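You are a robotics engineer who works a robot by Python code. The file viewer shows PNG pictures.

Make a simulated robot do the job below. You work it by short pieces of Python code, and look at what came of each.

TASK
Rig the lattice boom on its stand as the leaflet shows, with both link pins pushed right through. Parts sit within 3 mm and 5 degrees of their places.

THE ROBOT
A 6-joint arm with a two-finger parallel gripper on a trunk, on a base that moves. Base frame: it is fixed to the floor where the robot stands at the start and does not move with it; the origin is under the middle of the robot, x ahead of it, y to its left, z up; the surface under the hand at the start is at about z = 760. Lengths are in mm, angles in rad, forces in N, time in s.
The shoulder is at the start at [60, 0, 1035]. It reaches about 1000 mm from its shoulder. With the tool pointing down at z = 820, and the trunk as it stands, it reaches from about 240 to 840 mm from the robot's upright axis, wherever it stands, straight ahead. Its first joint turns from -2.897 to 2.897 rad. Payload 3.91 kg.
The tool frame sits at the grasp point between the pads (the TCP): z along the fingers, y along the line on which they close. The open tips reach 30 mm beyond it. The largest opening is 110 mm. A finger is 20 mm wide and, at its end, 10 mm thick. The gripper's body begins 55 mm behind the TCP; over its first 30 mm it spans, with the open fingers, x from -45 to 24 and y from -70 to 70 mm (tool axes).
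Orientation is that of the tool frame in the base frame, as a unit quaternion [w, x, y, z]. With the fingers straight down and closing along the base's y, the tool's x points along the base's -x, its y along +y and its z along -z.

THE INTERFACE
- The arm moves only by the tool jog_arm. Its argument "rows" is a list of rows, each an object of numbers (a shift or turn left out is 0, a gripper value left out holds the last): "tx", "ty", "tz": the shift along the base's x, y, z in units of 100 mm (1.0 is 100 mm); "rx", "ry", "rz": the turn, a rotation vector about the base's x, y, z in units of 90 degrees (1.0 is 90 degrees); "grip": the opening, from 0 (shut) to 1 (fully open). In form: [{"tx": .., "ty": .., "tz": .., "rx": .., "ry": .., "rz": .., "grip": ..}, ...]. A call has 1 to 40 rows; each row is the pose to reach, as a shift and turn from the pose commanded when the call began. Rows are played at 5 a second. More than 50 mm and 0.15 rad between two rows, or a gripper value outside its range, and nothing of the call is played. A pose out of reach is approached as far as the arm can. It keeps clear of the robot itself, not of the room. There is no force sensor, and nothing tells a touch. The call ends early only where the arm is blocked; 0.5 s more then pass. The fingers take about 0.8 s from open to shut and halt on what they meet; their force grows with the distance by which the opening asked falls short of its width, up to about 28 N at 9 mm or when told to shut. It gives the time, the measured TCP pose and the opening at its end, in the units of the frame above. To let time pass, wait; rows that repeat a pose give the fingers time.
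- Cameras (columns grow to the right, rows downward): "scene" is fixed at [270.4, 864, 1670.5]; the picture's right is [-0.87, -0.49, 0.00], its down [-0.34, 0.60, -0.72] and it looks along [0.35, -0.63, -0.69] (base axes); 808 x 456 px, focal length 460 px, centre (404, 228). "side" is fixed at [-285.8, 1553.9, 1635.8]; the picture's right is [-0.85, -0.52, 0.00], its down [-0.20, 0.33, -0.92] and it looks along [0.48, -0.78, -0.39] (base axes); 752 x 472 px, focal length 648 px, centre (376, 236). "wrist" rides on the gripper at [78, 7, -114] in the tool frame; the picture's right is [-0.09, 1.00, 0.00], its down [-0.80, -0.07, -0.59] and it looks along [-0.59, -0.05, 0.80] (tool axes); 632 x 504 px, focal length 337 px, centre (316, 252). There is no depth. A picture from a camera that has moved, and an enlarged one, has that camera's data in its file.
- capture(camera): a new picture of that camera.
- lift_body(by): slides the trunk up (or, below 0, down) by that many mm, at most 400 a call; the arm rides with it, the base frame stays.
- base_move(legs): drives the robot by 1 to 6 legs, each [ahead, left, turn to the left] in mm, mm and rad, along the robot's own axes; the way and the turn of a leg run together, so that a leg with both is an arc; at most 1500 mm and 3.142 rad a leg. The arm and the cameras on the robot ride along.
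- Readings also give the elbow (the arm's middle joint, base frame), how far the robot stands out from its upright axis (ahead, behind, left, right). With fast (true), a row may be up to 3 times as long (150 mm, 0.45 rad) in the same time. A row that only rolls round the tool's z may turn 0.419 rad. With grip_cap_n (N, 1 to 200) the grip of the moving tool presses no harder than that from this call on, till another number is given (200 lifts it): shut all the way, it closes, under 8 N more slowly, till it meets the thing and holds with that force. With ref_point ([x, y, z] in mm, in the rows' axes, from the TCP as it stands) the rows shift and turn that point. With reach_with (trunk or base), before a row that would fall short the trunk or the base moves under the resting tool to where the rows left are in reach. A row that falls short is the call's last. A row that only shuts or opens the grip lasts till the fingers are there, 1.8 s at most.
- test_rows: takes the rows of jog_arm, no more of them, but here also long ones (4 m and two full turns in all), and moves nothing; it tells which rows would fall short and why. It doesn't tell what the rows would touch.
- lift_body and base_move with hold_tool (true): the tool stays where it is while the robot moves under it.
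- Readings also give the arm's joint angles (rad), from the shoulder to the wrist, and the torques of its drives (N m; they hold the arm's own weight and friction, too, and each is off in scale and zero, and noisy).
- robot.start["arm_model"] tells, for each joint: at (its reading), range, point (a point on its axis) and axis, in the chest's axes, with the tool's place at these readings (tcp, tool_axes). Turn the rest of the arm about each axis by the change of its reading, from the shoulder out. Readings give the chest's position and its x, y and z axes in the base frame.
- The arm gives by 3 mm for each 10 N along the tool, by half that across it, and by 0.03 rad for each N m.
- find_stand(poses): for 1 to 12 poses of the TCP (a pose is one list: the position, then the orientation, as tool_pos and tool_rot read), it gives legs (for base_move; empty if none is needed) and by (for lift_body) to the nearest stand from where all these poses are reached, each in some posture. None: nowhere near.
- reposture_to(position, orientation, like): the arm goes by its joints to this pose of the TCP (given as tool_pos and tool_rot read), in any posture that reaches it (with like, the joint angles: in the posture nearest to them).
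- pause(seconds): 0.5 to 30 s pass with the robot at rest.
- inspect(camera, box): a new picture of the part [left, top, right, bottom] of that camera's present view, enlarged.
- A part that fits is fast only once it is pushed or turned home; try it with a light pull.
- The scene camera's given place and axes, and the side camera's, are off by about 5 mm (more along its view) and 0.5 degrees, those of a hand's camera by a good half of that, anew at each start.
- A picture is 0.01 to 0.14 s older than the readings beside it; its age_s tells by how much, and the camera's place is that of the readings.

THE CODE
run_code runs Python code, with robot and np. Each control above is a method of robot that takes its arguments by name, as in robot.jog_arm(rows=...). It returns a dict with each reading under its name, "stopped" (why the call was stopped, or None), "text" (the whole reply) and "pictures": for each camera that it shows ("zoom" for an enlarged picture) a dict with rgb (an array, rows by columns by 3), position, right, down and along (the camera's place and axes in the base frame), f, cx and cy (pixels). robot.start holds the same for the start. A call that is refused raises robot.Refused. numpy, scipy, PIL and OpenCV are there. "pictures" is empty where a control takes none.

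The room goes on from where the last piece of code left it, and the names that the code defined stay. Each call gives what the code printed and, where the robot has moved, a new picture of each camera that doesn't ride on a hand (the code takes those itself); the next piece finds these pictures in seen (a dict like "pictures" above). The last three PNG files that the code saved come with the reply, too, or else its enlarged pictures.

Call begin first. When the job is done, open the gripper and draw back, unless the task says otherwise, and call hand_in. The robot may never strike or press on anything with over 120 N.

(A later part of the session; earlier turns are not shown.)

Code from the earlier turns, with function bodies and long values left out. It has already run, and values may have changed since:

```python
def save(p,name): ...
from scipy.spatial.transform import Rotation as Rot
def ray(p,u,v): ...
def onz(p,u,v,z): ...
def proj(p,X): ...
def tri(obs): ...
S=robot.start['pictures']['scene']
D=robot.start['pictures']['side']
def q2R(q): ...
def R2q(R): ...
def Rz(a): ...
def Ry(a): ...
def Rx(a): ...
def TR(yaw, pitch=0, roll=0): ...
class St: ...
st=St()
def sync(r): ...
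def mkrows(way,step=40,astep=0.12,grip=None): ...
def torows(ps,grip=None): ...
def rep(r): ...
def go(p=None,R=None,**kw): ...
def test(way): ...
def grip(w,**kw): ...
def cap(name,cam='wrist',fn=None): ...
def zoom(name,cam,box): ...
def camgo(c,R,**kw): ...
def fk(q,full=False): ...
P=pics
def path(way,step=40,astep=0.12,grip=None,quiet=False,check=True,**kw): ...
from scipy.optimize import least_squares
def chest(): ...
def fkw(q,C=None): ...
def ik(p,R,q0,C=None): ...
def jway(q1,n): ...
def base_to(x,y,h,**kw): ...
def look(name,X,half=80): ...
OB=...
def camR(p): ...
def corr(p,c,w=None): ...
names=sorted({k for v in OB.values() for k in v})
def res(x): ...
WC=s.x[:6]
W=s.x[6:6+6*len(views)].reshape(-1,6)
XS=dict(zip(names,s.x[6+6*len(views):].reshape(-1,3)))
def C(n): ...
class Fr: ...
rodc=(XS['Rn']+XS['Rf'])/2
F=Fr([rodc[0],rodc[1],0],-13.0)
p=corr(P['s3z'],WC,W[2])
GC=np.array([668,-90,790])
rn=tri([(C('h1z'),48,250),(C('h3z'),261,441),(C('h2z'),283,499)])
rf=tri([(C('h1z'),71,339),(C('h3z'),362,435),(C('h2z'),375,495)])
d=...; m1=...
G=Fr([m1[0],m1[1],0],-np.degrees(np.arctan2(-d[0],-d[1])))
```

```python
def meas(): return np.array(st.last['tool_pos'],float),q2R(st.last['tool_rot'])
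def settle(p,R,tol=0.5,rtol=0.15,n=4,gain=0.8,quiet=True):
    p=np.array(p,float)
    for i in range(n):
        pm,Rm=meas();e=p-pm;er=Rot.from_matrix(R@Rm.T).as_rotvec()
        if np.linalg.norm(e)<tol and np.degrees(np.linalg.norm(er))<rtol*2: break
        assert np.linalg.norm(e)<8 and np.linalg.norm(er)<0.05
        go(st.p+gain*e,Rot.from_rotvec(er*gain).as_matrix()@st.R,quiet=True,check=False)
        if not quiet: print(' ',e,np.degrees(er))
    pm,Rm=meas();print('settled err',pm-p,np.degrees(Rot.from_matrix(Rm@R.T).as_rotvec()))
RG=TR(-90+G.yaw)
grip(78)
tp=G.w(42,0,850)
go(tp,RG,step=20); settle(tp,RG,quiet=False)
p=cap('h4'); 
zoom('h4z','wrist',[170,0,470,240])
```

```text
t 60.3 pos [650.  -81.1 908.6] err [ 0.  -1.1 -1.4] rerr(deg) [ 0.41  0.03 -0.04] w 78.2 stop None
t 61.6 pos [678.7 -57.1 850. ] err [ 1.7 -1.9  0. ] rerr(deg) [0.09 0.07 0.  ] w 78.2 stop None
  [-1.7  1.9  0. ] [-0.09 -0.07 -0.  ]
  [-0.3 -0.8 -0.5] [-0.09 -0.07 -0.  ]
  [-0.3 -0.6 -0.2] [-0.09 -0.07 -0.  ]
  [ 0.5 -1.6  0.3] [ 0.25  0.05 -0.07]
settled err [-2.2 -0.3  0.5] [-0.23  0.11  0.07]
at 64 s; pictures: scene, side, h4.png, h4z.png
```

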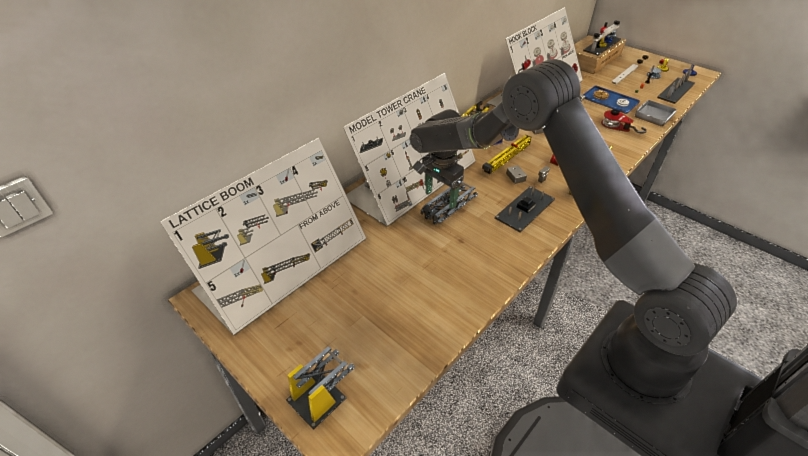

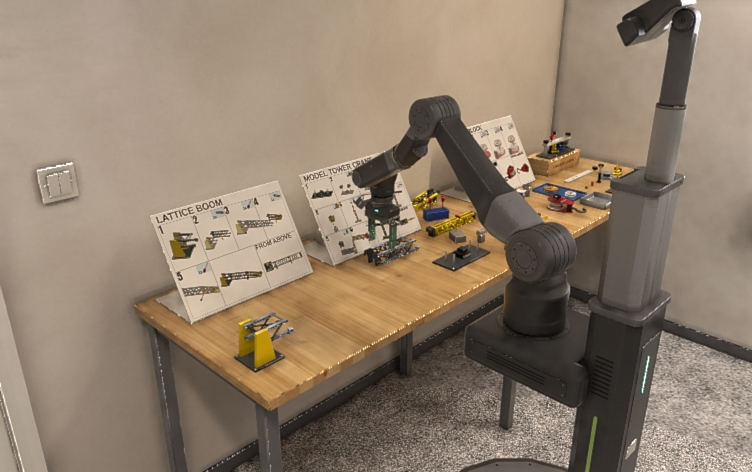

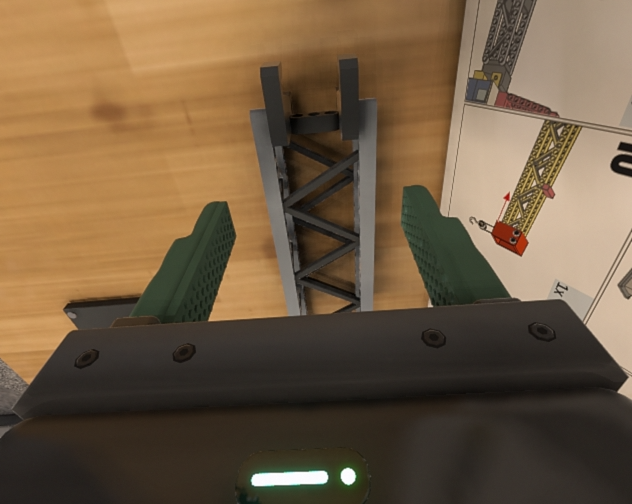

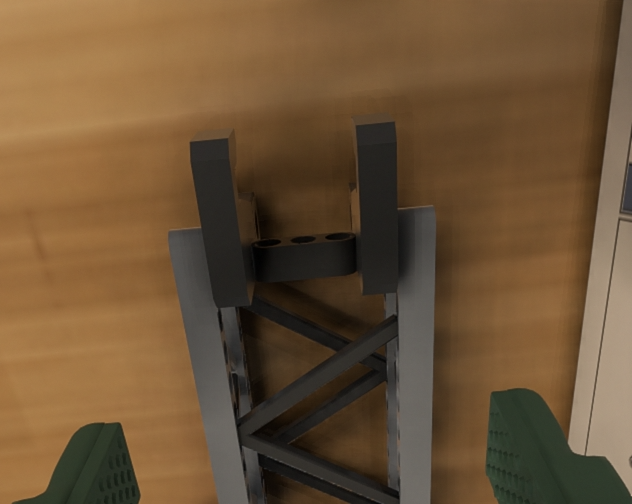

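```python
# nominal camera in tool frame from one picture
pm,Rm=meas()
_p=P['h4']
print('cam in tool',Rm.T@(np.array(_p['position'])-pm)); print(Rm.T@camR(_p))
CT=dict(position=Rm.T@(np.array(_p['position'])-pm)); _R=Rm.T@camR(_p); CT.update(right=_R[:,0],down=_R[:,1],along=_R[:,2])
def T(n):
    p=P[n] if isinstance(n,str) else n
    q=dict(p);q.update(CT);return corr(q,WC)
def onax(p,u,v,ax,val):
    o,d=ray(p,u,v);return o+d*(val-o[ax])/d[ax]
t=T('h4z')
for uv in [(168,231),(435,206),(215,503),(430,503)]: print(uv,onax(t,*uv,2,44.5),G.on(C('h4z'),*uv,2,806))
t=T('h4')
for uv in [(227,201),(235,234),(402,186),(401,223)]: print('tip',uv,onax(t,*uv,2,30))
t=T('g4')
for uv in [(193,204),(203,238),(440,183),(435,218)]: print('tip',uv,onax(t,*uv,2,30))
```

```text
cam in tool [  78.3     5.93 -112.85]
[[-0.09 -0.8  -0.59]
 [ 1.   -0.07 -0.05]
 [-0.   -0.59  0.8 ]]
(168, 231) [ 43.25 -27.27  44.5 ] [ -0.22 -29.39 806.  ]
(435, 206) [43.36 28.52 44.5 ] [ -0.4   26.34 806.  ]
(215, 503) [-25.98 -28.58  44.5 ] [ 69.14 -30.68 806.  ]
(430, 503) [-31.14  28.88  44.5 ] [ 74.22  26.84 806.  ]
tip (227, 201) [  7.32 -43.1   30.  ]
tip (235, 234) [-11.31 -43.55  30.  ]
tip (402, 186) [ 7.83 38.72 30.  ]
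tip (401, 223) [-12.22  39.57  30.  ]
tip (193, 204) [  7.17 -59.47  30.  ]
tip (203, 238) [-12.26 -60.24  30.  ]
tip (440, 183) [ 7.8  55.98 30.  ]
tip (435, 218) [-10.81  56.03  30.  ]
at 64 s; pictures: none, as the robot has not moved
```

```python
rr=robot.capture(camera='wrist'); print(rr.keys()); 
_p=rr['pictures']['wrist']
if 'tool_pos' in rr:
    pm=np.array(rr['tool_pos']);Rm=q2R(rr['tool_rot']);print(Rm.T@(np.array(_p['position'])-pm), Rm.T@camR(_p))
print(G.loc(st.p))
go(st.p+G.n*2.0+[0,0,-28],step=10)
cap('h5')
t=T('h5')
```

```text
dict_keys(['stopped', 'text', 'taken', 'pictures'])
[ 43.19  -1.17 849.68]
t 65.2 pos [677.  -55.7 822.9] err [-0.51  0.85  1.22] rerr(deg) [-0.22  0.24  0.13] w 78.2 stop None
at 65 s; pictures: scene, side, h5.png
```

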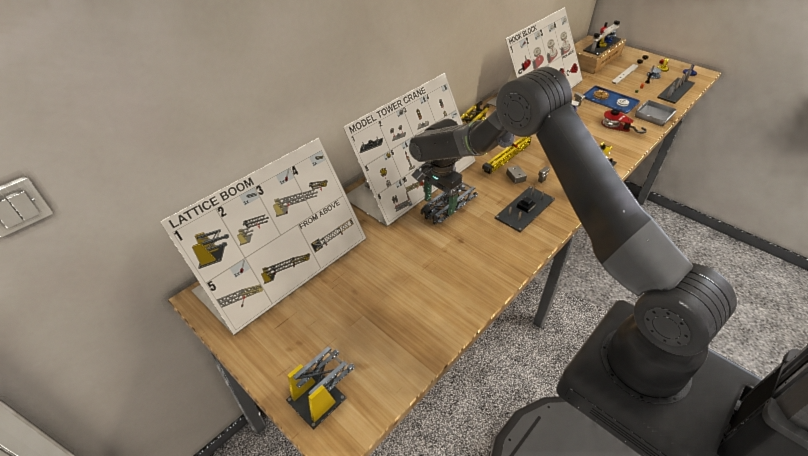

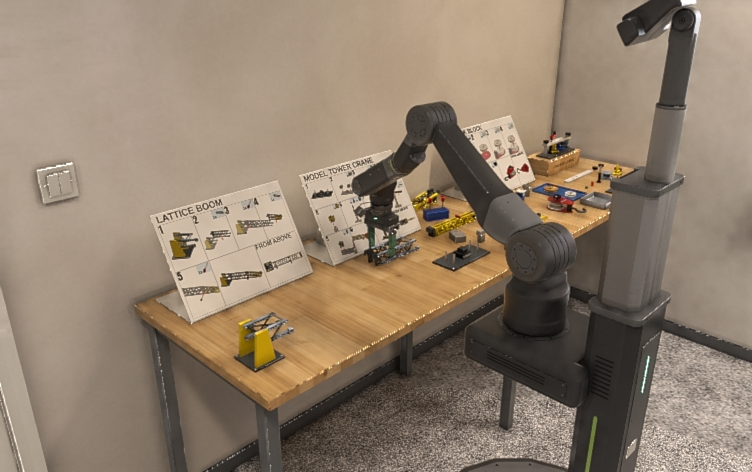

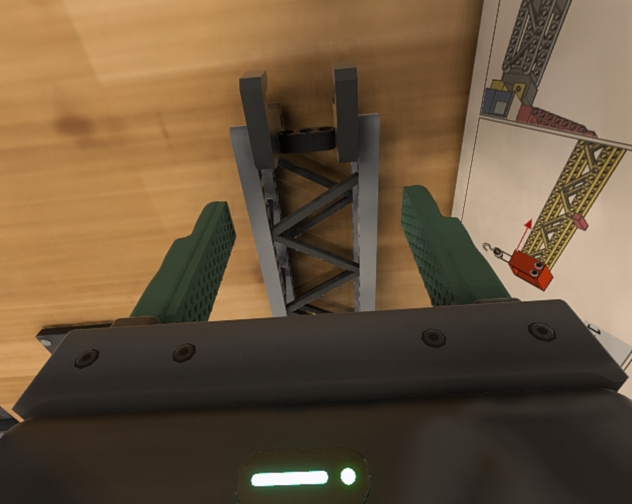

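```python
CT['position']=np.array([78,7,-114.])
# camera axes: roll ~5 deg about tool z and tilt ~36.4 deg
pm,Rm=meas();print((Rm.T@camR(P['h5'])).round(4).tolist()); print(np.array([CT['right'],CT['down'],CT['along']]).T.round(4).tolist())
t=T('h5')
for uv in [(230,128),(379,113),(272,316),(376,310)]: print(uv,onax(t,*uv,2,16),G.on(C('h5'),*uv,2,806))
for uv in [(227,201),(235,234),(402,186),(401,223)]: print('tip',uv,onax(t,*uv,2,22))
c=proj(D,st.p);zoom('a','side',[c[0]-60,c[1]-35,c[0]+65,c[1]+43])
c=proj(S,st.p);zoom('b','scene',[c[0]-67,c[1]-35,c[0]+68,c[1]+41])
```

```text
[[-0.0879, -0.8017, -0.5912], [0.9961, -0.0715, -0.0511], [-0.0013, -0.5933, 0.8049]]
[[-0.0872, -0.8013, -0.5918], [0.9962, -0.0714, -0.0501], [-0.002, -0.5939, 0.8044]]
(230, 128) [ 43.43 -29.34  16.  ] [ -0.44 -27.52 806.  ]
(379, 113) [44.03 26.25 16.  ] [ -1.08  27.44 806.  ]
(272, 316) [-58.84 -30.08  16.  ] [101.1  -28.29 806.  ]
(376, 310) [-59.41  27.39  16.  ] [101.55  28.69 806.  ]
tip (227, 201) [ 10.45 -39.77  22.  ]
tip (235, 234) [ -7.28 -40.2   22.  ]
tip (402, 186) [10.93 38.11 22.  ]
tip (401, 223) [-8.14 38.91 22.  ]
at 65 s; pictures: a.png, b.png
```

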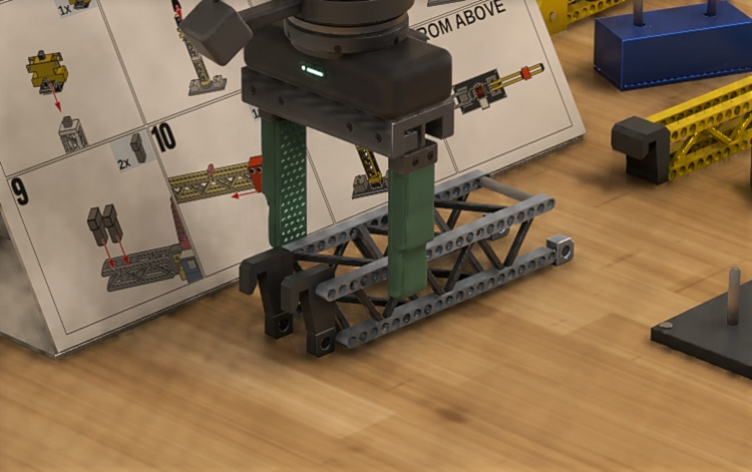

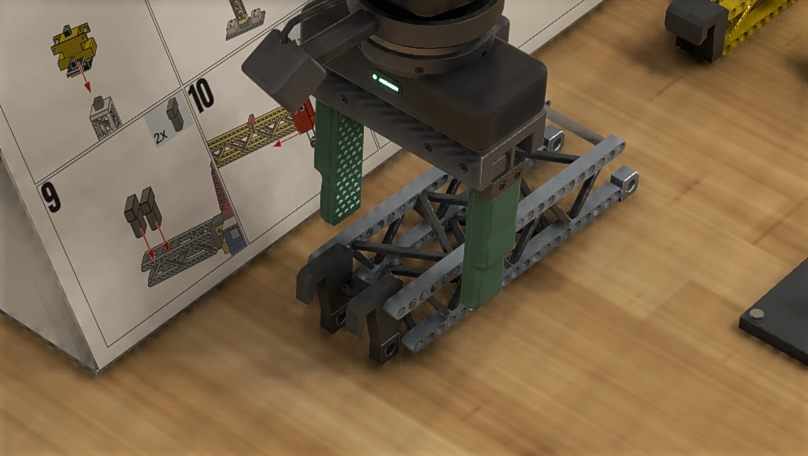

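```python
A_,B_=P['a'],P['b']
for nm,ua,ub in [('hookeye',(327,342),(391,348)),('top last',(331,293),(402,309)),('eye',(564,250),(630,182)),('tip outer rear',(402,301),(478,308)),('tip outer front',(426,294),(498,294))]:
    X,e=tri([(A_,*ua),(B_,*ub)]);print(nm,G.loc(X),e)
go(st.p+[0,0,-24]-G.n*0.5,step=8)
c=proj(D,st.p);zoom('a','side',[c[0]-60,c[1]-35,c[0]+65,c[1]+43])
c=proj(S,st.p);zoom('b','scene',[c[0]-67,c[1]-35,c[0]+68,c[1]+41])
cap('h6')
```

```text
hookeye [  7.16 -20.13 767.88] [array([11.7, -3.5]), array([-12.6,   4.2])]
top last [  3.63 -27.31 799.65] [array([12.7, -4. ]), array([-13.9,   4.8])]
eye [179.69 -30.08 771.47] [array([12.9, -5.8]), array([-14.2,   6.4])]
tip outer rear [ 35.13 -47.87 792.13] [array([12.9, -4.5]), array([-14.2,   5.2])]
tip outer front [ 51.82 -47.72 790.45] [array([11.2, -4. ]), array([-12.2,   4.6])]
t 66.3 pos [677.1 -56.4 800. ] err [0.07 0.03 2.32] rerr(deg) [-0.22  0.24  0.13] w 78.2 stop None
at 66 s; pictures: scene, side, a.png, b.png, h6.png
```

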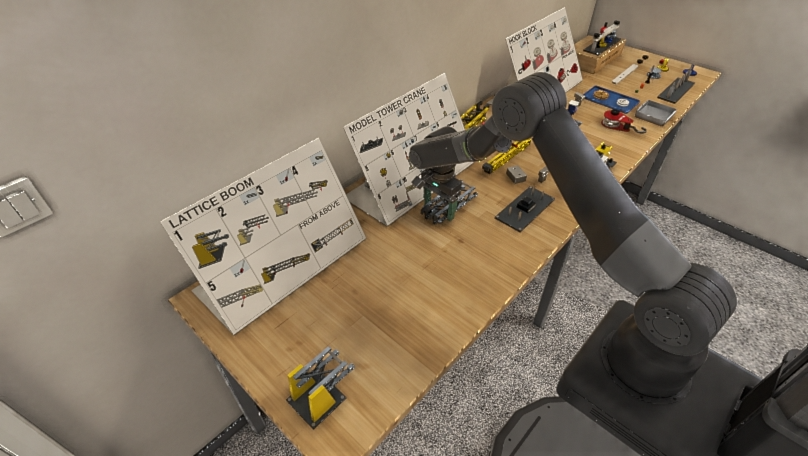

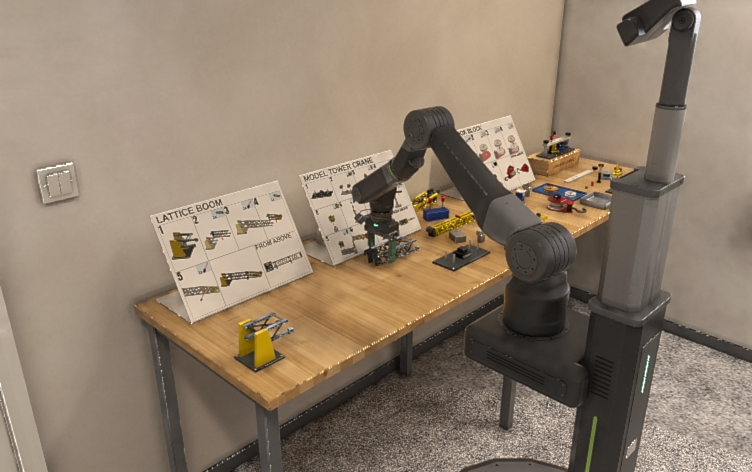

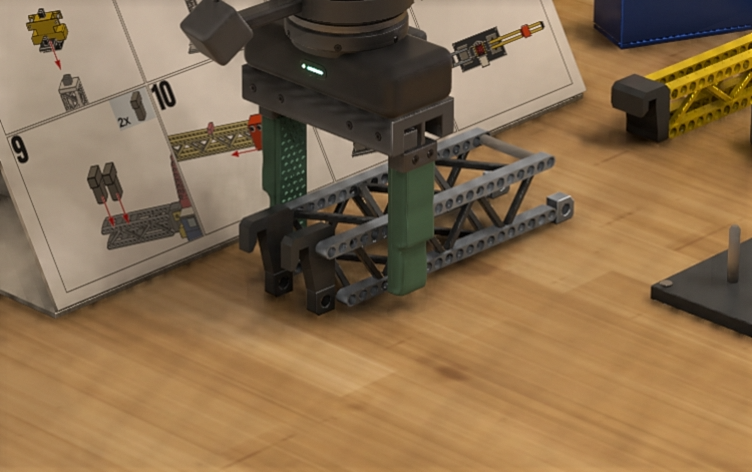

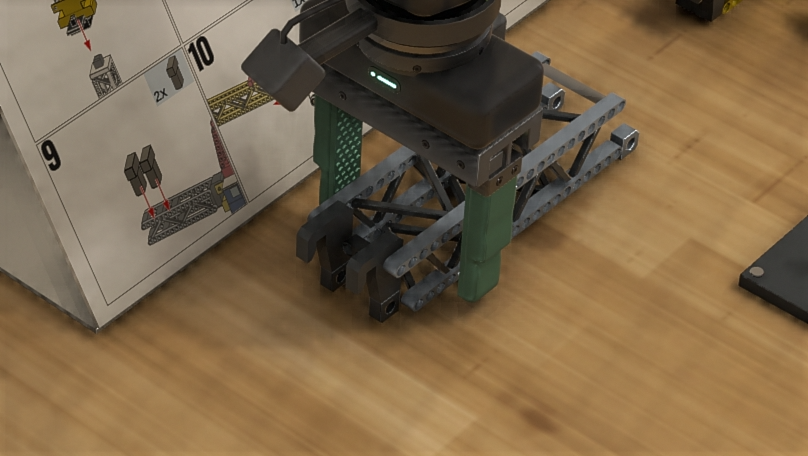

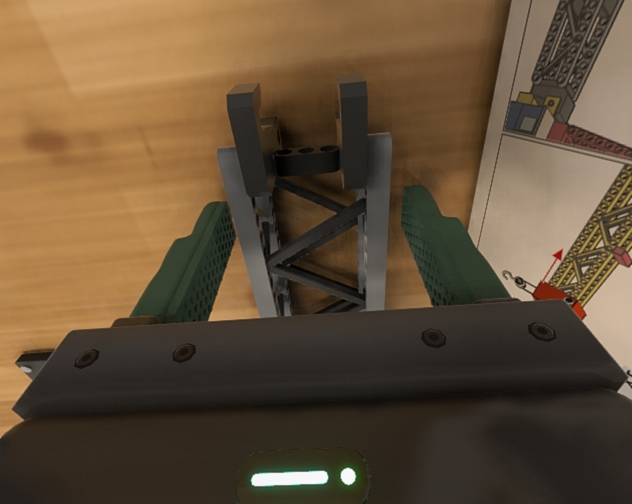

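```python
go(st.p+[0,0,-2.5],step=8)
grip(60)
grip(0,grip_cap_n=25)
cap('h7')
go(st.p+[0,0,30],step=8)
cap('h8')
c=proj(D,st.p);zoom('a','side',[c[0]-60,c[1]-35,c[0]+65,c[1]+43])
```

```text
t 66.8 pos [677.  -56.8 796.9] err [-0.03 -0.37  1.72] rerr(deg) [-0.22  0.24  0.13] w 78.2 stop None
t 67.8 pos [676.3 -55.6 796.8] err [-0.73  0.83  1.62] rerr(deg) [-0.22  0.24  0.13] w 60.1 stop None
t 68.9 pos [676.4 -55.8 796.8] err [-0.63  0.63  1.62] rerr(deg) [ 0.07 -0.12  0.13] w 55.3 stop None
t 70.1 pos [677.3 -56.4 825.9] err [0.27 0.03 0.72] rerr(deg) [ 0.14 -0.21  0.13] w 55.3 stop None
at 70 s; pictures: scene, side, h7.png, h8.png, a.png
```

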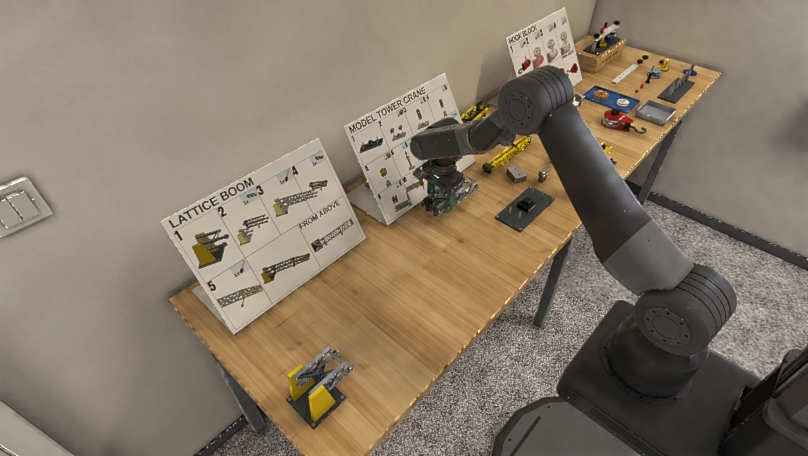

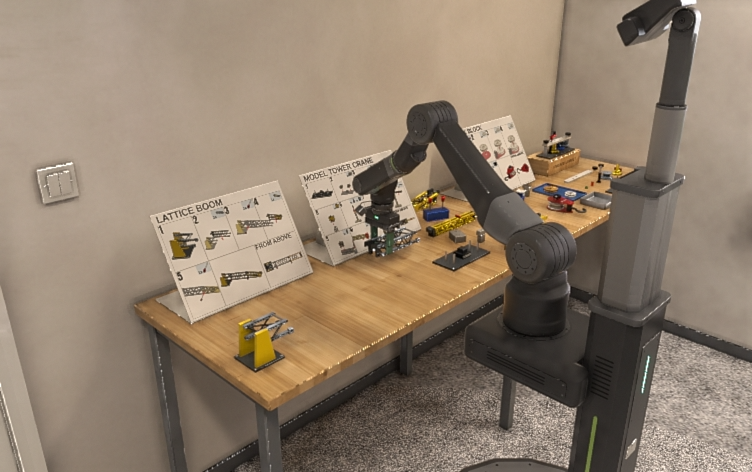

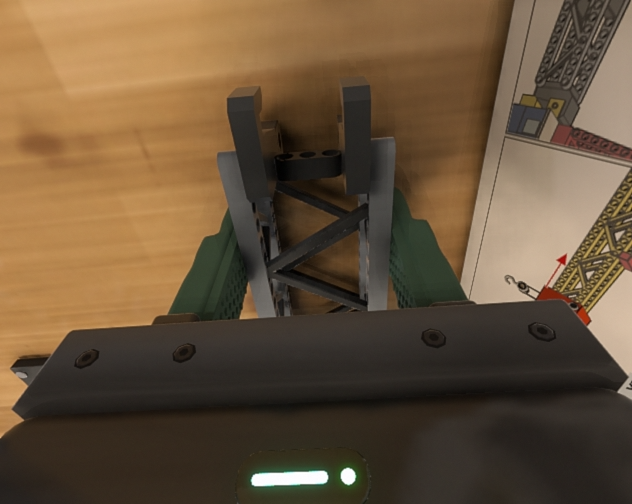

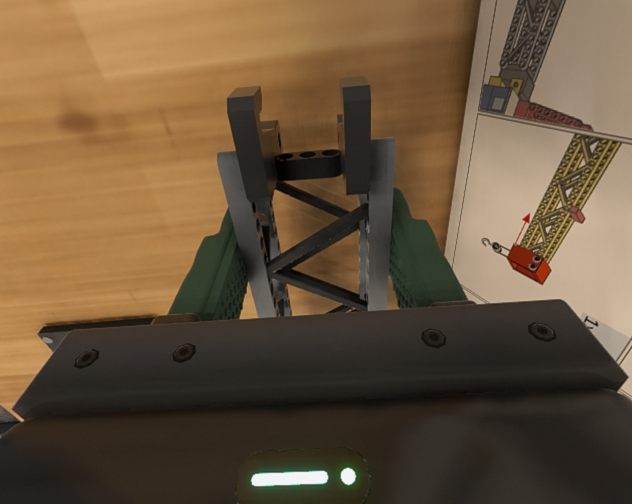

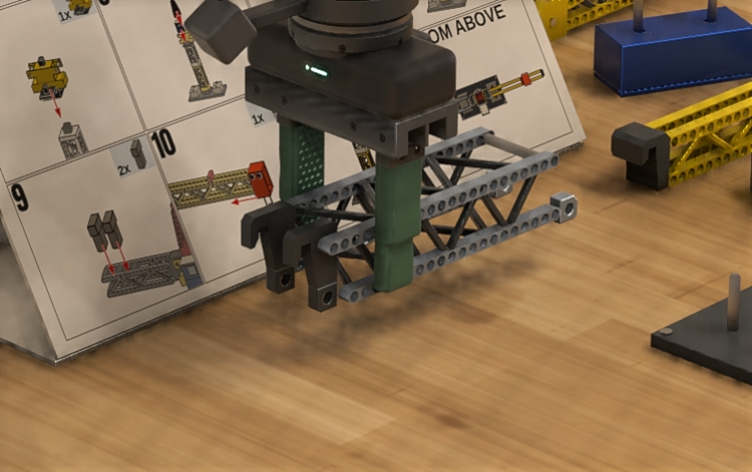

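```python
RF=TR(-90+F.yaw)
path([(st.p+[-30,8,90],st.R),(F.w(200,0,930),RF),(F.w(51,0.5,925),RF)],step=30)
go(F.w(51,0.5,900),RF,step=8)
def views(tag,X,wbox=[190,0,430,192]):
    c=proj(D,X);zoom(tag+'d','side',[c[0]-62,c[1]-39,c[0]+63,c[1]+39])
    c=proj(S,X);zoom(tag+'s','scene',[c[0]-67,c[1]-38,c[0]+68,c[1]+38])
    zoom(tag+'w','wrist',wbox)
views('k1',F.w(20,0,860))
```

```text
t 75.7 pos [618.6 460.4 927.1] err [-1.06  2.04  2.1 ] rerr(deg) [0.09 0.07 0.18] w 54.9 stop None
t 77.0 pos [620.6 458.7 901.2] err [0.94 0.34 1.2 ] rerr(deg) [-0.07  0.09  0.18] w 54.9 stop None
at 77 s; pictures: scene, side, k1d.png, k1s.png, k1w.png
```

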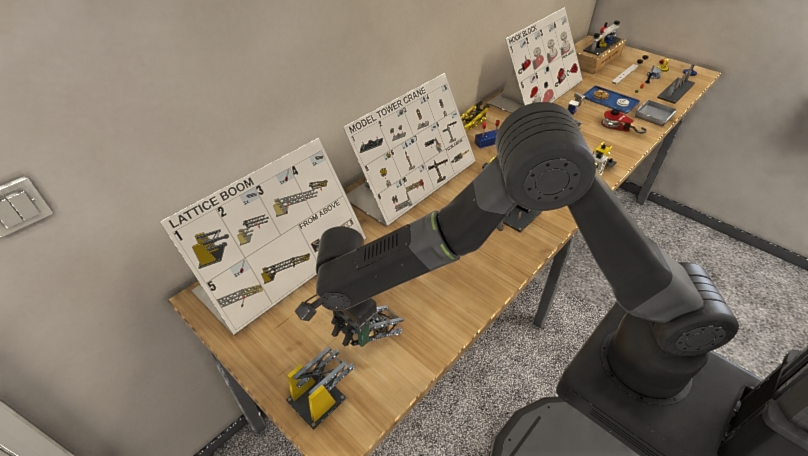

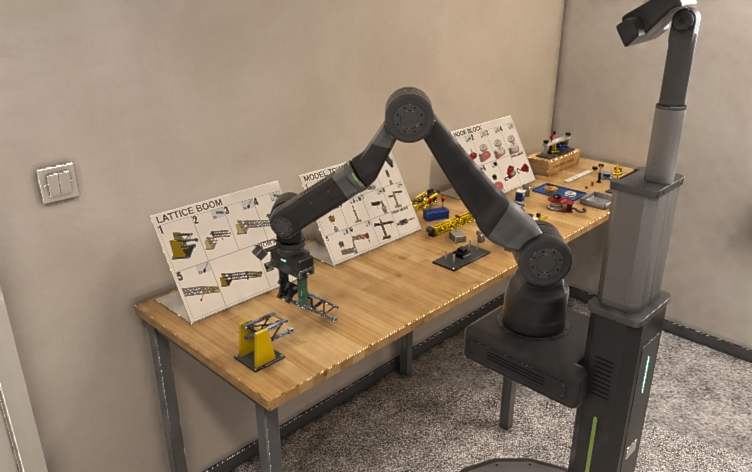

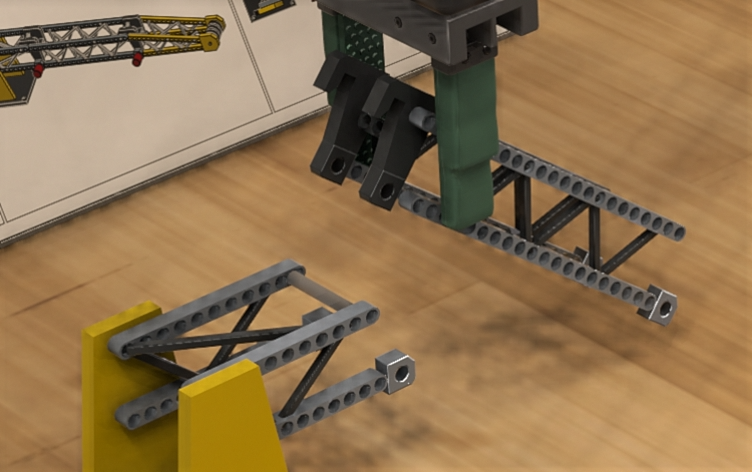

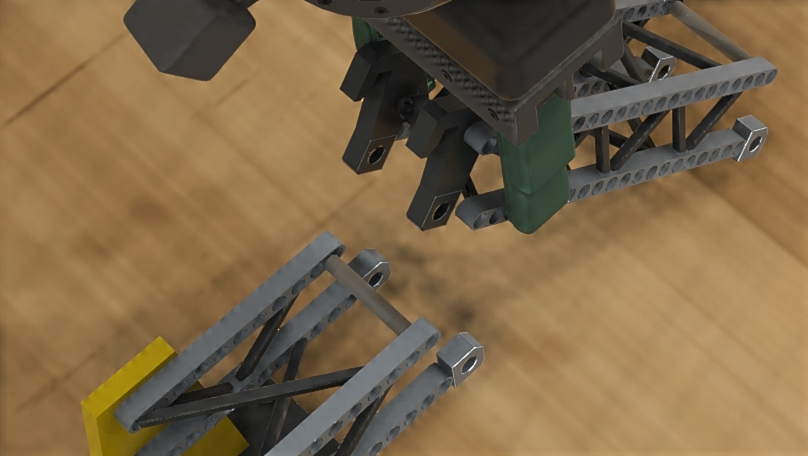

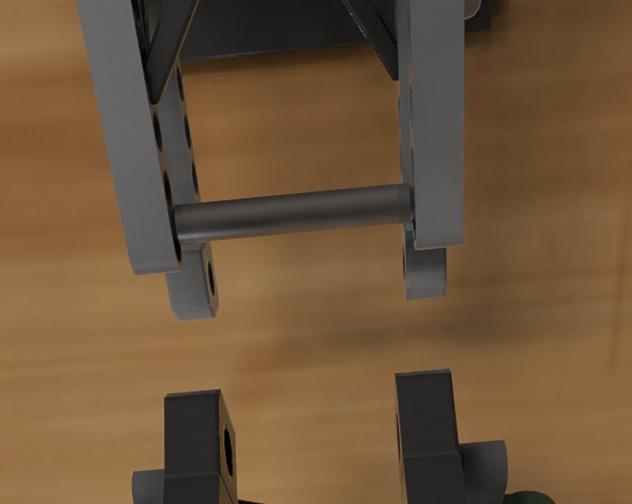

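```python
# local calibration of the fixed cameras on the foot's points (rotation only)
FIX={}
def calfix(cam,p,pts):
    f=lambda x: np.concatenate([proj(corr(p,x),X)-uv for X,uv in pts]+[x[:3]/5,x[3:]/0.01])
    s=least_squares(f,np.zeros(6),x_scale=[1,1,1,.001,.001,.001]);FIX[cam]=s.x;print(cam,s.x[:3],np.degrees(s.x[3:]),s.fun[:-6].round(1))
calfix('side',P['k1d'],[(XS['En'],(402,373)),(F.w(4,-28,850),(373,315)),(XS['A'],(259,366)),(XS['C'],(192,388)),(XS['H'],(84,331)),(XS['F'],(149,302))])
calfix('scene',P['k1s'],[(XS['En'],(469,364)),(F.w(4,-28,850),(432,341)),(XS['Ef'],(377,278)),(XS['H'],(82,405)),(XS['F'],(162,336))])
def CD(n): return corr(P[n],FIX['side'])
def CS(n): return corr(P[n],FIX['scene'])
for nm,a,b in [('hookeye',(388,191),(440,212)),('tip eye',(667,308),(755,143)),('top tip',(680,232),(771,75))]:
    X,e=tri([(CD('k1d'),*a),(CS('k1s'),*b)]);print(nm,F.loc(X),e)
print(F.loc(st.p))
```

```text
side [  1.45  10.24 -10.78] [0.61 0.21 0.51] [-0.1 -0.4  0.2 -0.3  0.4 -2.  -0.2  6.8 -1.4 -2.   1.1 -2.1]
scene [ 5.37 -6.17 -1.95] [-0.07 -0.45  0.14] [ 0.7 -0.   2.1 -0.7 -2.2  1.1 -0.  -1.5 -0.7  1.1]
hookeye [ 22.44 -17.68 894.85] [array([-1.2,  0.1]), array([ 1.8, -0.1])]
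tip eye [161.55 -26.19 787.15] [array([-1.2,  0.3]), array([ 1.5, -0.2])]
top tip [171.21 -25.67 820.44] [array([-0.8,  0.2]), array([ 1.1, -0.1])]
[ 51.    0.5 900. ]
at 77 s; pictures: none, as the robot has not moved
```

```python
go(F.w(200,0,905),RF,step=15)
way=[]
for th in np.linspace(37.7,3,14):
    t=np.radians(th)
    way.append((F.w(200+141.5*(np.cos(np.radians(37.7))-np.cos(t)),0,797+141.5*np.sin(t)),RF))
path(way,step=8)
views('k2',F.w(200,0,790))
```

```text
t 79.4 pos [586.1 314.8 906.3] err [0.44 1.51 1.3 ] rerr(deg) [0.09 0.07 0.18] w 54.9 stop None
t 83.0 pos [592.9 341.9 806.4] err [0.64 0.01 1.99] rerr(deg) [-1.04  0.2   0.25] w 55.3 stop None
at 83 s; pictures: scene, side, k2d.png, k2s.png, k2w.png
```

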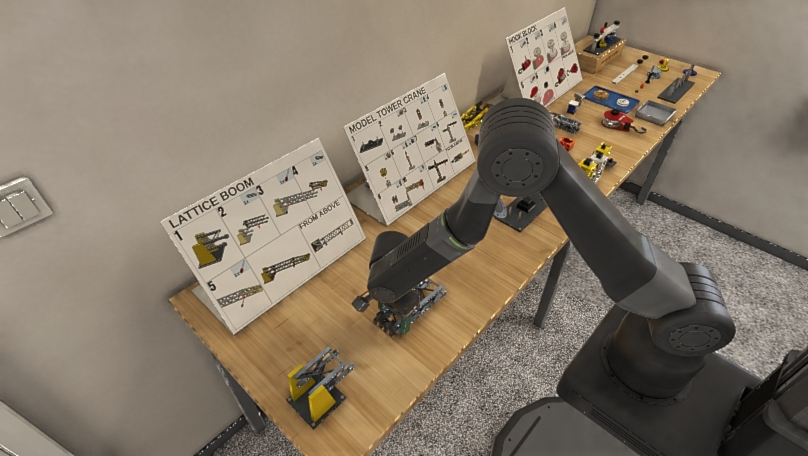

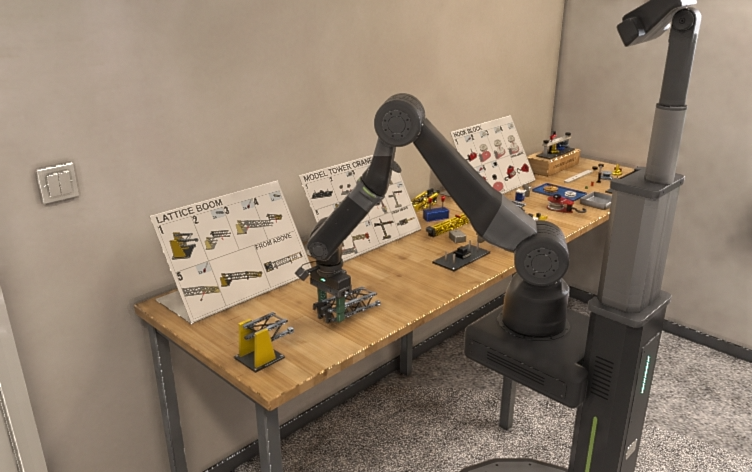

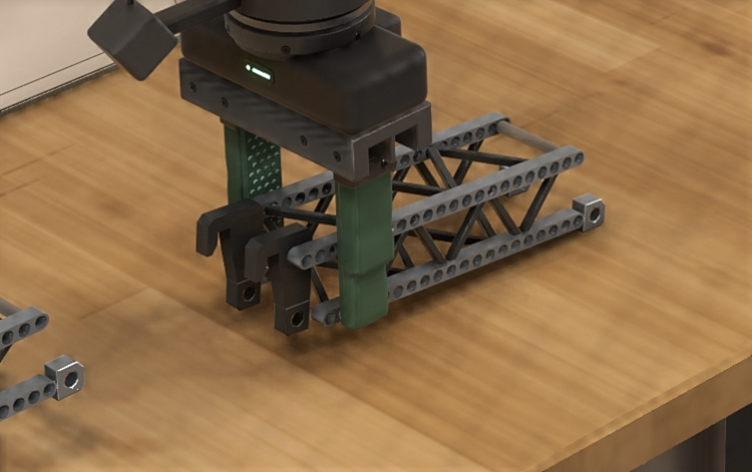

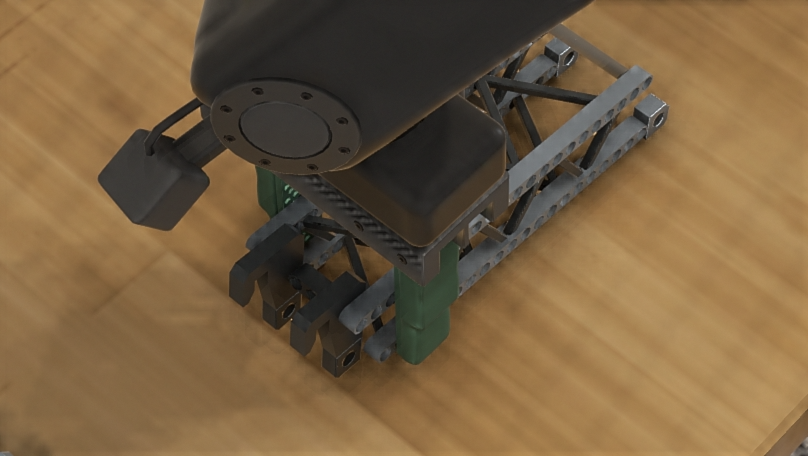

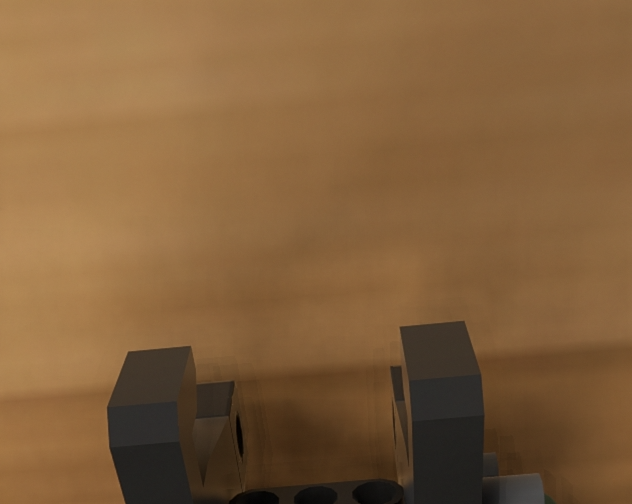

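```python
def T2(tag,L):
    for nm,a,b in L:
        X,e=tri([(CD(tag+'d'),*a),(CS(tag+'s'),*b)]);print(nm,F.loc(X),e)
T2('k2',[('hookeye',(297,319),(348,358)),('tip eye',(594,214),(658,119)),('top tip',(579,158),(647,83)),('top rear',(304,260),(360,322)),('fingertip',(358,329),(417,364))])
print(F.loc(st.p),st.last['joint torques'])
```

```text
hookeye [146.68 -18.03 787.73] [array([-0.3,  0.2]), array([0.5, 0. ])]
tip eye [321.61 -27.19 774.18] [array([-0.5,  0.3]), array([ 0.6, -0.1])]
top tip [311.75 -27.32 806.91] [array([-0.7,  0.3]), array([ 0.9, -0.1])]
top rear [145.78 -25.58 819.93] [array([0.4, 0.1]), array([-0.3,  0.1])]
fingertip [164.73 -36.83 782.69] [array([-0.7,  0.2]), array([ 0.9, -0.1])]
[170.65  -0.   804.41] [1.17, -21.85, -0.89, -3.75, 0.16, -0.31, 0.05]
at 83 s; pictures: none, as the robot has not moved
```

```python
go(st.p+[0,0,-10],step=3)
grip(62);grip(80)
go(st.p+[0,0,75],step=15)
views('k3',F.w(215,0,790),[170,0,470,240])
```

```text
t 84.3 pos [593.1 341.7 794.5] err [ 0.84 -0.19  0.09] rerr(deg) [-1.04  0.2   0.09] w 55.3 stop None
t 85.2 pos [593.1 341.4 795.4] err [ 0.84 -0.49  0.99] rerr(deg) [0.22 0.46 0.09] w 62.3 stop None
t 86.2 pos [593.  341.4 795.6] err [ 0.74 -0.49  1.19] rerr(deg) [ 0.32 -0.04  0.18] w 80.3 stop None
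t 87.7 pos [590.9 340.5 869.1] err [-1.36 -1.39 -0.31] rerr(deg) [ 0.32 -0.04  0.18] w 80.3 stop None
at 88 s; pictures: scene, side, k3d.png, k3s.png, k3w.png
```

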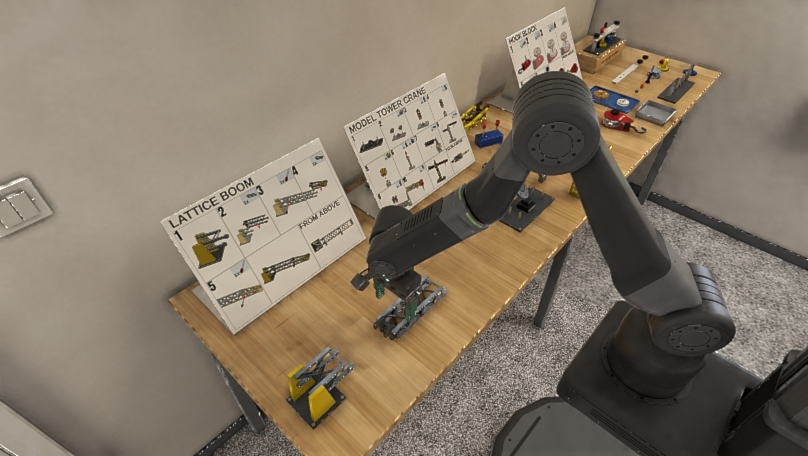

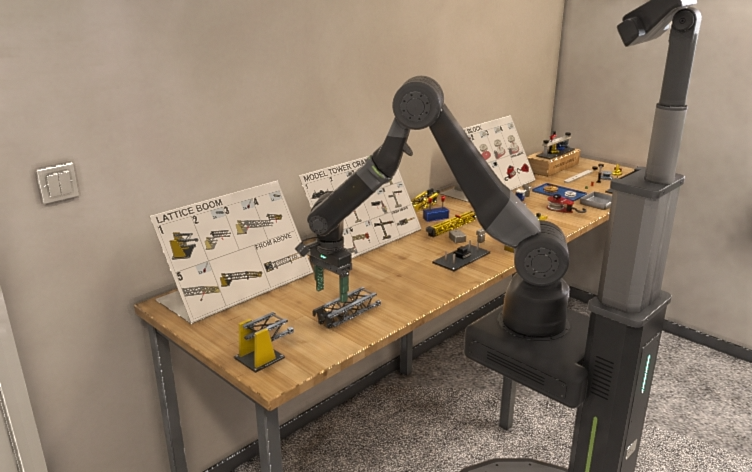

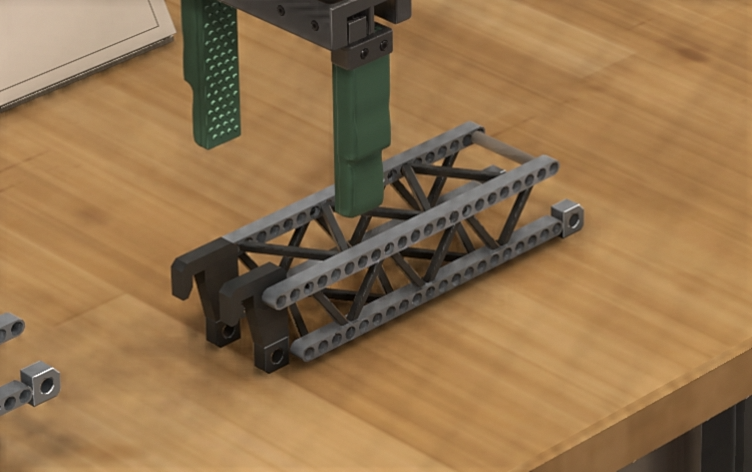

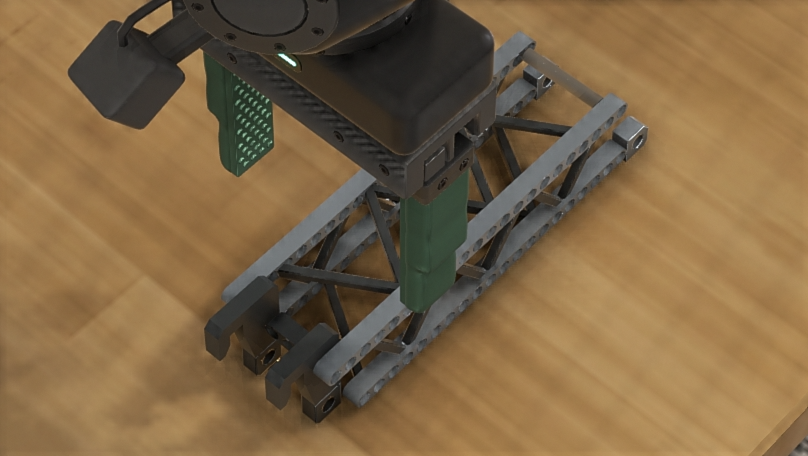

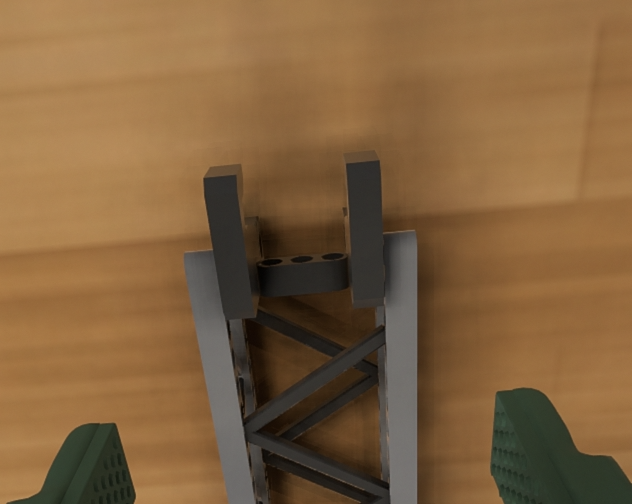

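```python
TIPS=[('g4',110,[(193,204,1,-1),(203,238,-1,-1),(440,183,1,1),(435,218,-1,1)]),('h4',78.2,[(227,201,1,-1),(235,234,-1,-1),(402,186,1,1),(401,223,-1,1)])]
OB2=dict(OB)
OB2.update({'g5z':dict(he=(269,117),tl=(315,230),bl=(204,86)),'g5y':dict(te=(171,155),tf=(201,300)),
'g1z':dict(he=(508,186),te=(60,191),tf=(76,229),tl=(539,204),rn=(90,245),rf=(102,336)),
'g2z':dict(he=(514,270),te=(155,276),tf=(168,314)),
'h1z':dict(he=(508,170),te=(10,179),tf=(27,232),tl=(545,202),bl=(481,152),rn=(48,250),rf=(71,339)),
'h3z':dict(rn=(261,441),rf=(362,435)),'g3z':dict(rn=(231,402),rf=(418,391))})
def bundle(OB2,verbose=True):
    names=sorted({k for v in OB2.values() for k in v});vs=list(OB2)
    X0=np.array([tri([(P[v],*OB2[v][n]) for v in vs if n in OB2[v]])[0] for n in names])
    def res(x):
        c=x[:6];hw,off,zt=x[6:9];W=x[9:9+6*len(vs)].reshape(-1,6);X=x[9+6*len(vs):].reshape(-1,3);r=[]
        for v,w in zip(vs,W):
            p=corr(P[v],c,w)
            for n,uv in OB2[v].items(): r+=list((proj(p,X[names.index(n)])-uv)/1.2)
            r+=list(w[:3]/0.6)+list(w[3:]/0.002)
        for v,wd,L in TIPS:
            q=dict(P[v]);q.update(CT);q=corr(q,c)
            for u,vv,sx,sy in L: r+=list((proj(q,[sx*hw,sy*(wd/2+off),zt])-[u,vv])/1.5)
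        return np.r_[r,c[:2]/3,c[2]/6,c[3:]/0.005,(hw-9.5)/1,off/1.0,(zt-29)/1]
    s=least_squares(res,np.r_[np.zeros(6),9.5,0,29,np.zeros(6*len(vs)),X0.ravel()],loss='soft_l1',x_scale='jac')
    print('cam',s.x[:3],np.degrees(s.x[3:6]),'finger',s.x[6:9],'rms',np.sqrt(np.mean(s.fun**2)))
    print(np.sqrt(np.diag(np.linalg.inv(s.jac.T@s.jac)))[:6]*[1,1,1,57,57,57])
    return s.x[:6],dict(zip(names,s.x[9+6*len(vs):].reshape(-1,3)))
WC2,XS2=bundle(OB2)
for n in XS2: print(n,F.loc(XS2[n]))
```

```text
cam [-1.06 -2.99  5.03] [0.05 0.2  0.25] finger [ 9.19  0.59 28.92] rms 0.5476622762252842
[0.56 0.76 1.54 0.15 0.15 0.18]
A [-57.96 -35.65 853.04]
B [-57.88 -27.91 853.49]
C [-89.66 -35.42 853.05]
D [-89.62 -27.9  853.45]
E [-57.9   28.03 853.  ]
Ef [ 15.95  20.52 813.83]
En [ 15.83 -27.83 814.26]
F [-57.67  35.54 853.31]
G [-89.37  28.17 853.29]
H [-89.55  35.8  853.38]
Rf [  0.03  19.28 846.88]
Rn [ -0.5  -19.34 846.34]
S1 [-26.16 -37.8  768.19]
S2 [-101.56  -37.84  769.02]
S3 [-25.71  37.98 768.77]
bl [515.21 146.92 765.64]
he [504.24 155.76 765.53]
rf [665.03 188.78 801.14]
rn [664.07 149.81 799.81]
te [680.34 142.15 766.62]
tf [668.53 143.77 797.4 ]
tl [499.83 147.27 798.07]
at 88 s; pictures: none, as the robot has not moved
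```

```python
WC=WC2;XS=XS2
calfix('side',P['k1d'],[(XS['En'],(402,373)),(F.w(4,-28,846.3),(373,315)),(XS['H'],(84,331)),(XS['F'],(149,302))])
calfix('scene',P['k1s'],[(XS['En'],(469,364)),(F.w(4,-28,846.3),(432,341)),(XS['Ef'],(377,278)),(XS['H'],(82,405)),(XS['F'],(162,336))])
T2('k3',[('hookeye',(277,355),(328,403)),('tip eye',(574,219),(638,142)),('top tip',(554,167),(622,113)),('top rear',(282,300),(335,376))])
for uv in [(184,254),(416,230),(228,502),(417,502)]: print(uv,F.on(C('k3w'),*uv,2,802.5),onax(T('k3w'),*uv,2,869.4-802.5))
print(F.loc(st.p))
```

```text
side [ 0.48 -0.48 -1.16] [0.04 0.23 0.68] [-0.6  0.1  0.6  0.1 -1.2  0.2  1.2 -0.4]
scene [ 6.24 -5.15  4.96] [-0.27 -0.49  0.28] [-0.1  0.3  2.4 -1.1 -2.3  1.4  0.4 -1.7 -0.4  1.2]
hookeye [147.41 -18.12 767.28] [array([-0.1,  0.1]), array([0.4, 0. ])]
tip eye [322.81 -27.45 767.18] [array([-0.3,  0.2]), array([ 0.4, -0. ])]
top tip [309.08 -28.22 799.78] [array([-0.6,  0.3]), array([ 0.7, -0.1])]
top rear [143.22 -27.22 799.82] [array([-1. ,  0.2]), array([ 1.3, -0.1])]
(184, 254) [139.05 -26.36 802.5 ] [ 32.87 -26.36  66.9 ]
(416, 230) [138.53  28.73 802.5 ] [33.31 28.8  66.9 ]
(228, 502) [210.58 -26.88 802.5 ] [-38.83 -26.99  66.9 ]
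(417, 502) [215.71  29.24 802.5 ] [-44.11  29.25  66.9 ]
[170.65  -0.   869.41]
at 88 s; pictures: none, as the robot has not moved
```

```python
go(F.w(209.5,1.0,850),RF,step=15)
go(F.w(209.5,1.0,794.5),RF,step=10)
grip(62);grip(0,grip_cap_n=200)
print(st.last['joint torques'])
cap('m0')
go(st.p+[0,0,25],step=6)
cap('m1')
r=robot.pause(seconds=4);print(r['gripper_width'],r['joint torques'])
cap('m2')
```

```text
t 88.9 pos [584.9 303.4 850. ] err [ 0.4  -0.41  0.  ] rerr(deg) [0.25 0.05 0.18] w 80.3 stop None
t 90.4 pos [584.6 303.9 794.2] err [ 0.1   0.09 -0.3 ] rerr(deg) [0.25 0.05 0.18] w 80.3 stop None
t 91.4 pos [584.9 302.9 794.3] err [ 0.4  -0.91 -0.2 ] rerr(deg) [0.18 0.14 0.18] w 62.1 stop None
t 92.7 pos [585.2 303.  794.8] err [ 0.7  -0.81  0.3 ] rerr(deg) [0.29 0.38 0.09] w 54.9 stop None
[1.33, -24.4, -0.67, -3.92, -0.32, -0.16, -0.12]
t 94.1 pos [583.5 303.7 818.1] err [-1.   -0.11 -1.4 ] rerr(deg) [0.13 0.39 0.09] w 54.9 stop None
54.9 [1.08, -24.01, -0.85, -4.61, -0.41, -0.07, -0.03]
at 98 s; pictures: scene, side, m0.png, m1.png, m2.png
```

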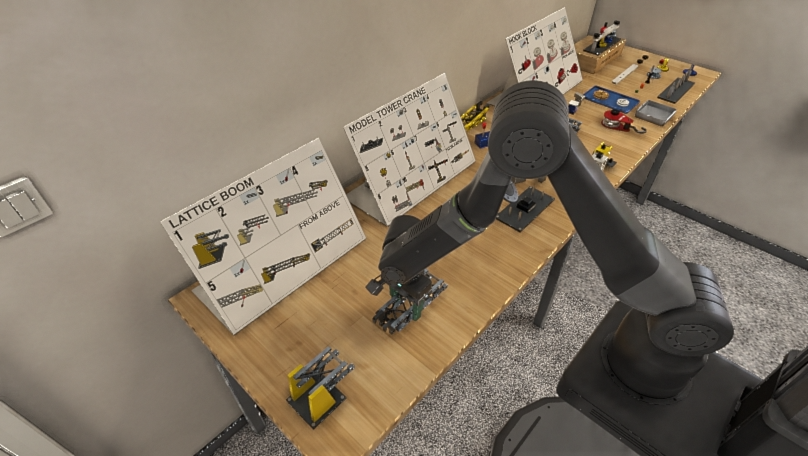

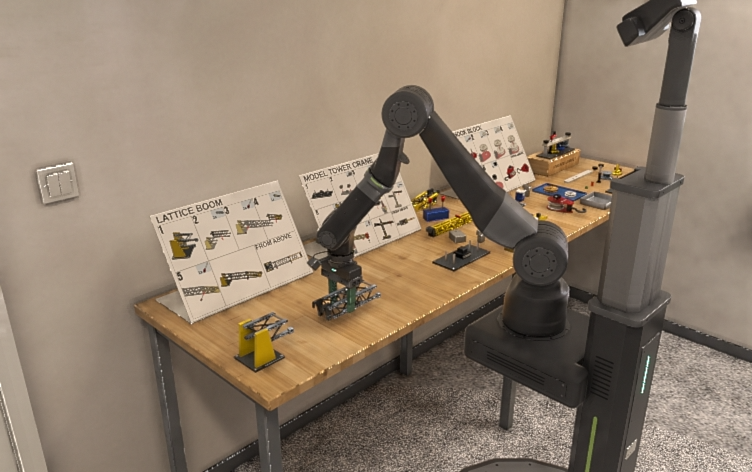

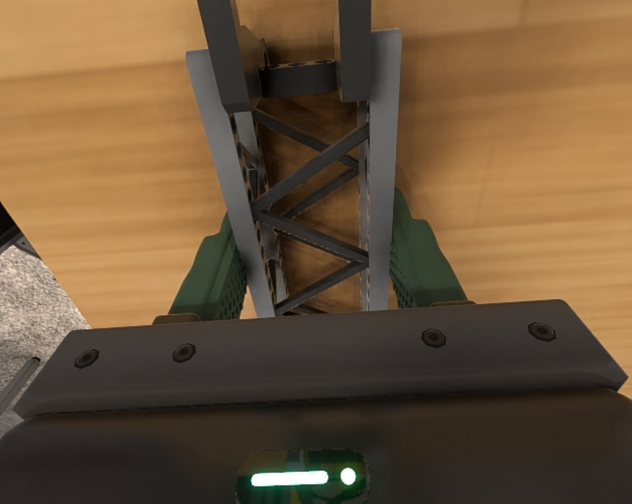

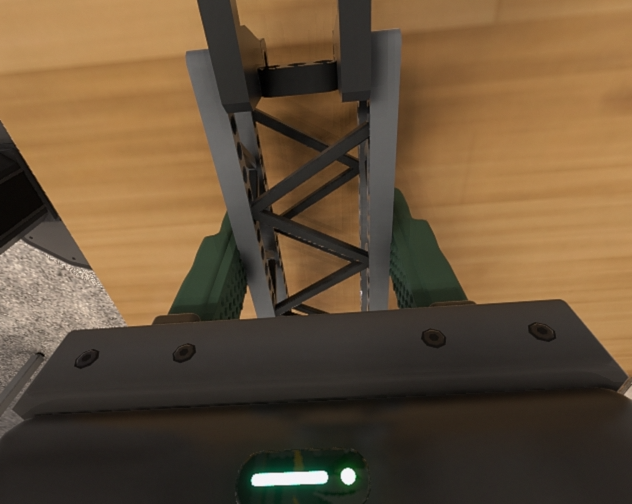

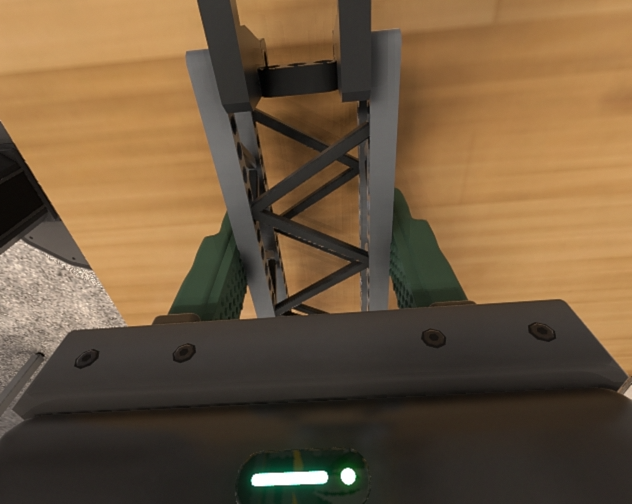

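```python
go(F.w(209.5,0.5,897),RF,step=10)
cap('m3',fn='t.jpg')
go(F.w(78,0,897),RF,step=10)
views('k4',F.w(40,0,860),[160,0,440,224])
```

```text
t 100.2 pos [584.6 302.9 897.4] err [ 0.59 -1.02  0.4 ] rerr(deg) [0.13 0.39 0.09] w 54.9 stop None
t 103.5 pos [614.  429.9 897.6] err [ 0.9  -2.27  0.6 ] rerr(deg) [0.34 0.12 0.09] w 54.9 stop None
at 103 s; pictures: scene, side, k4d.png, k4s.png, k4w.png
```

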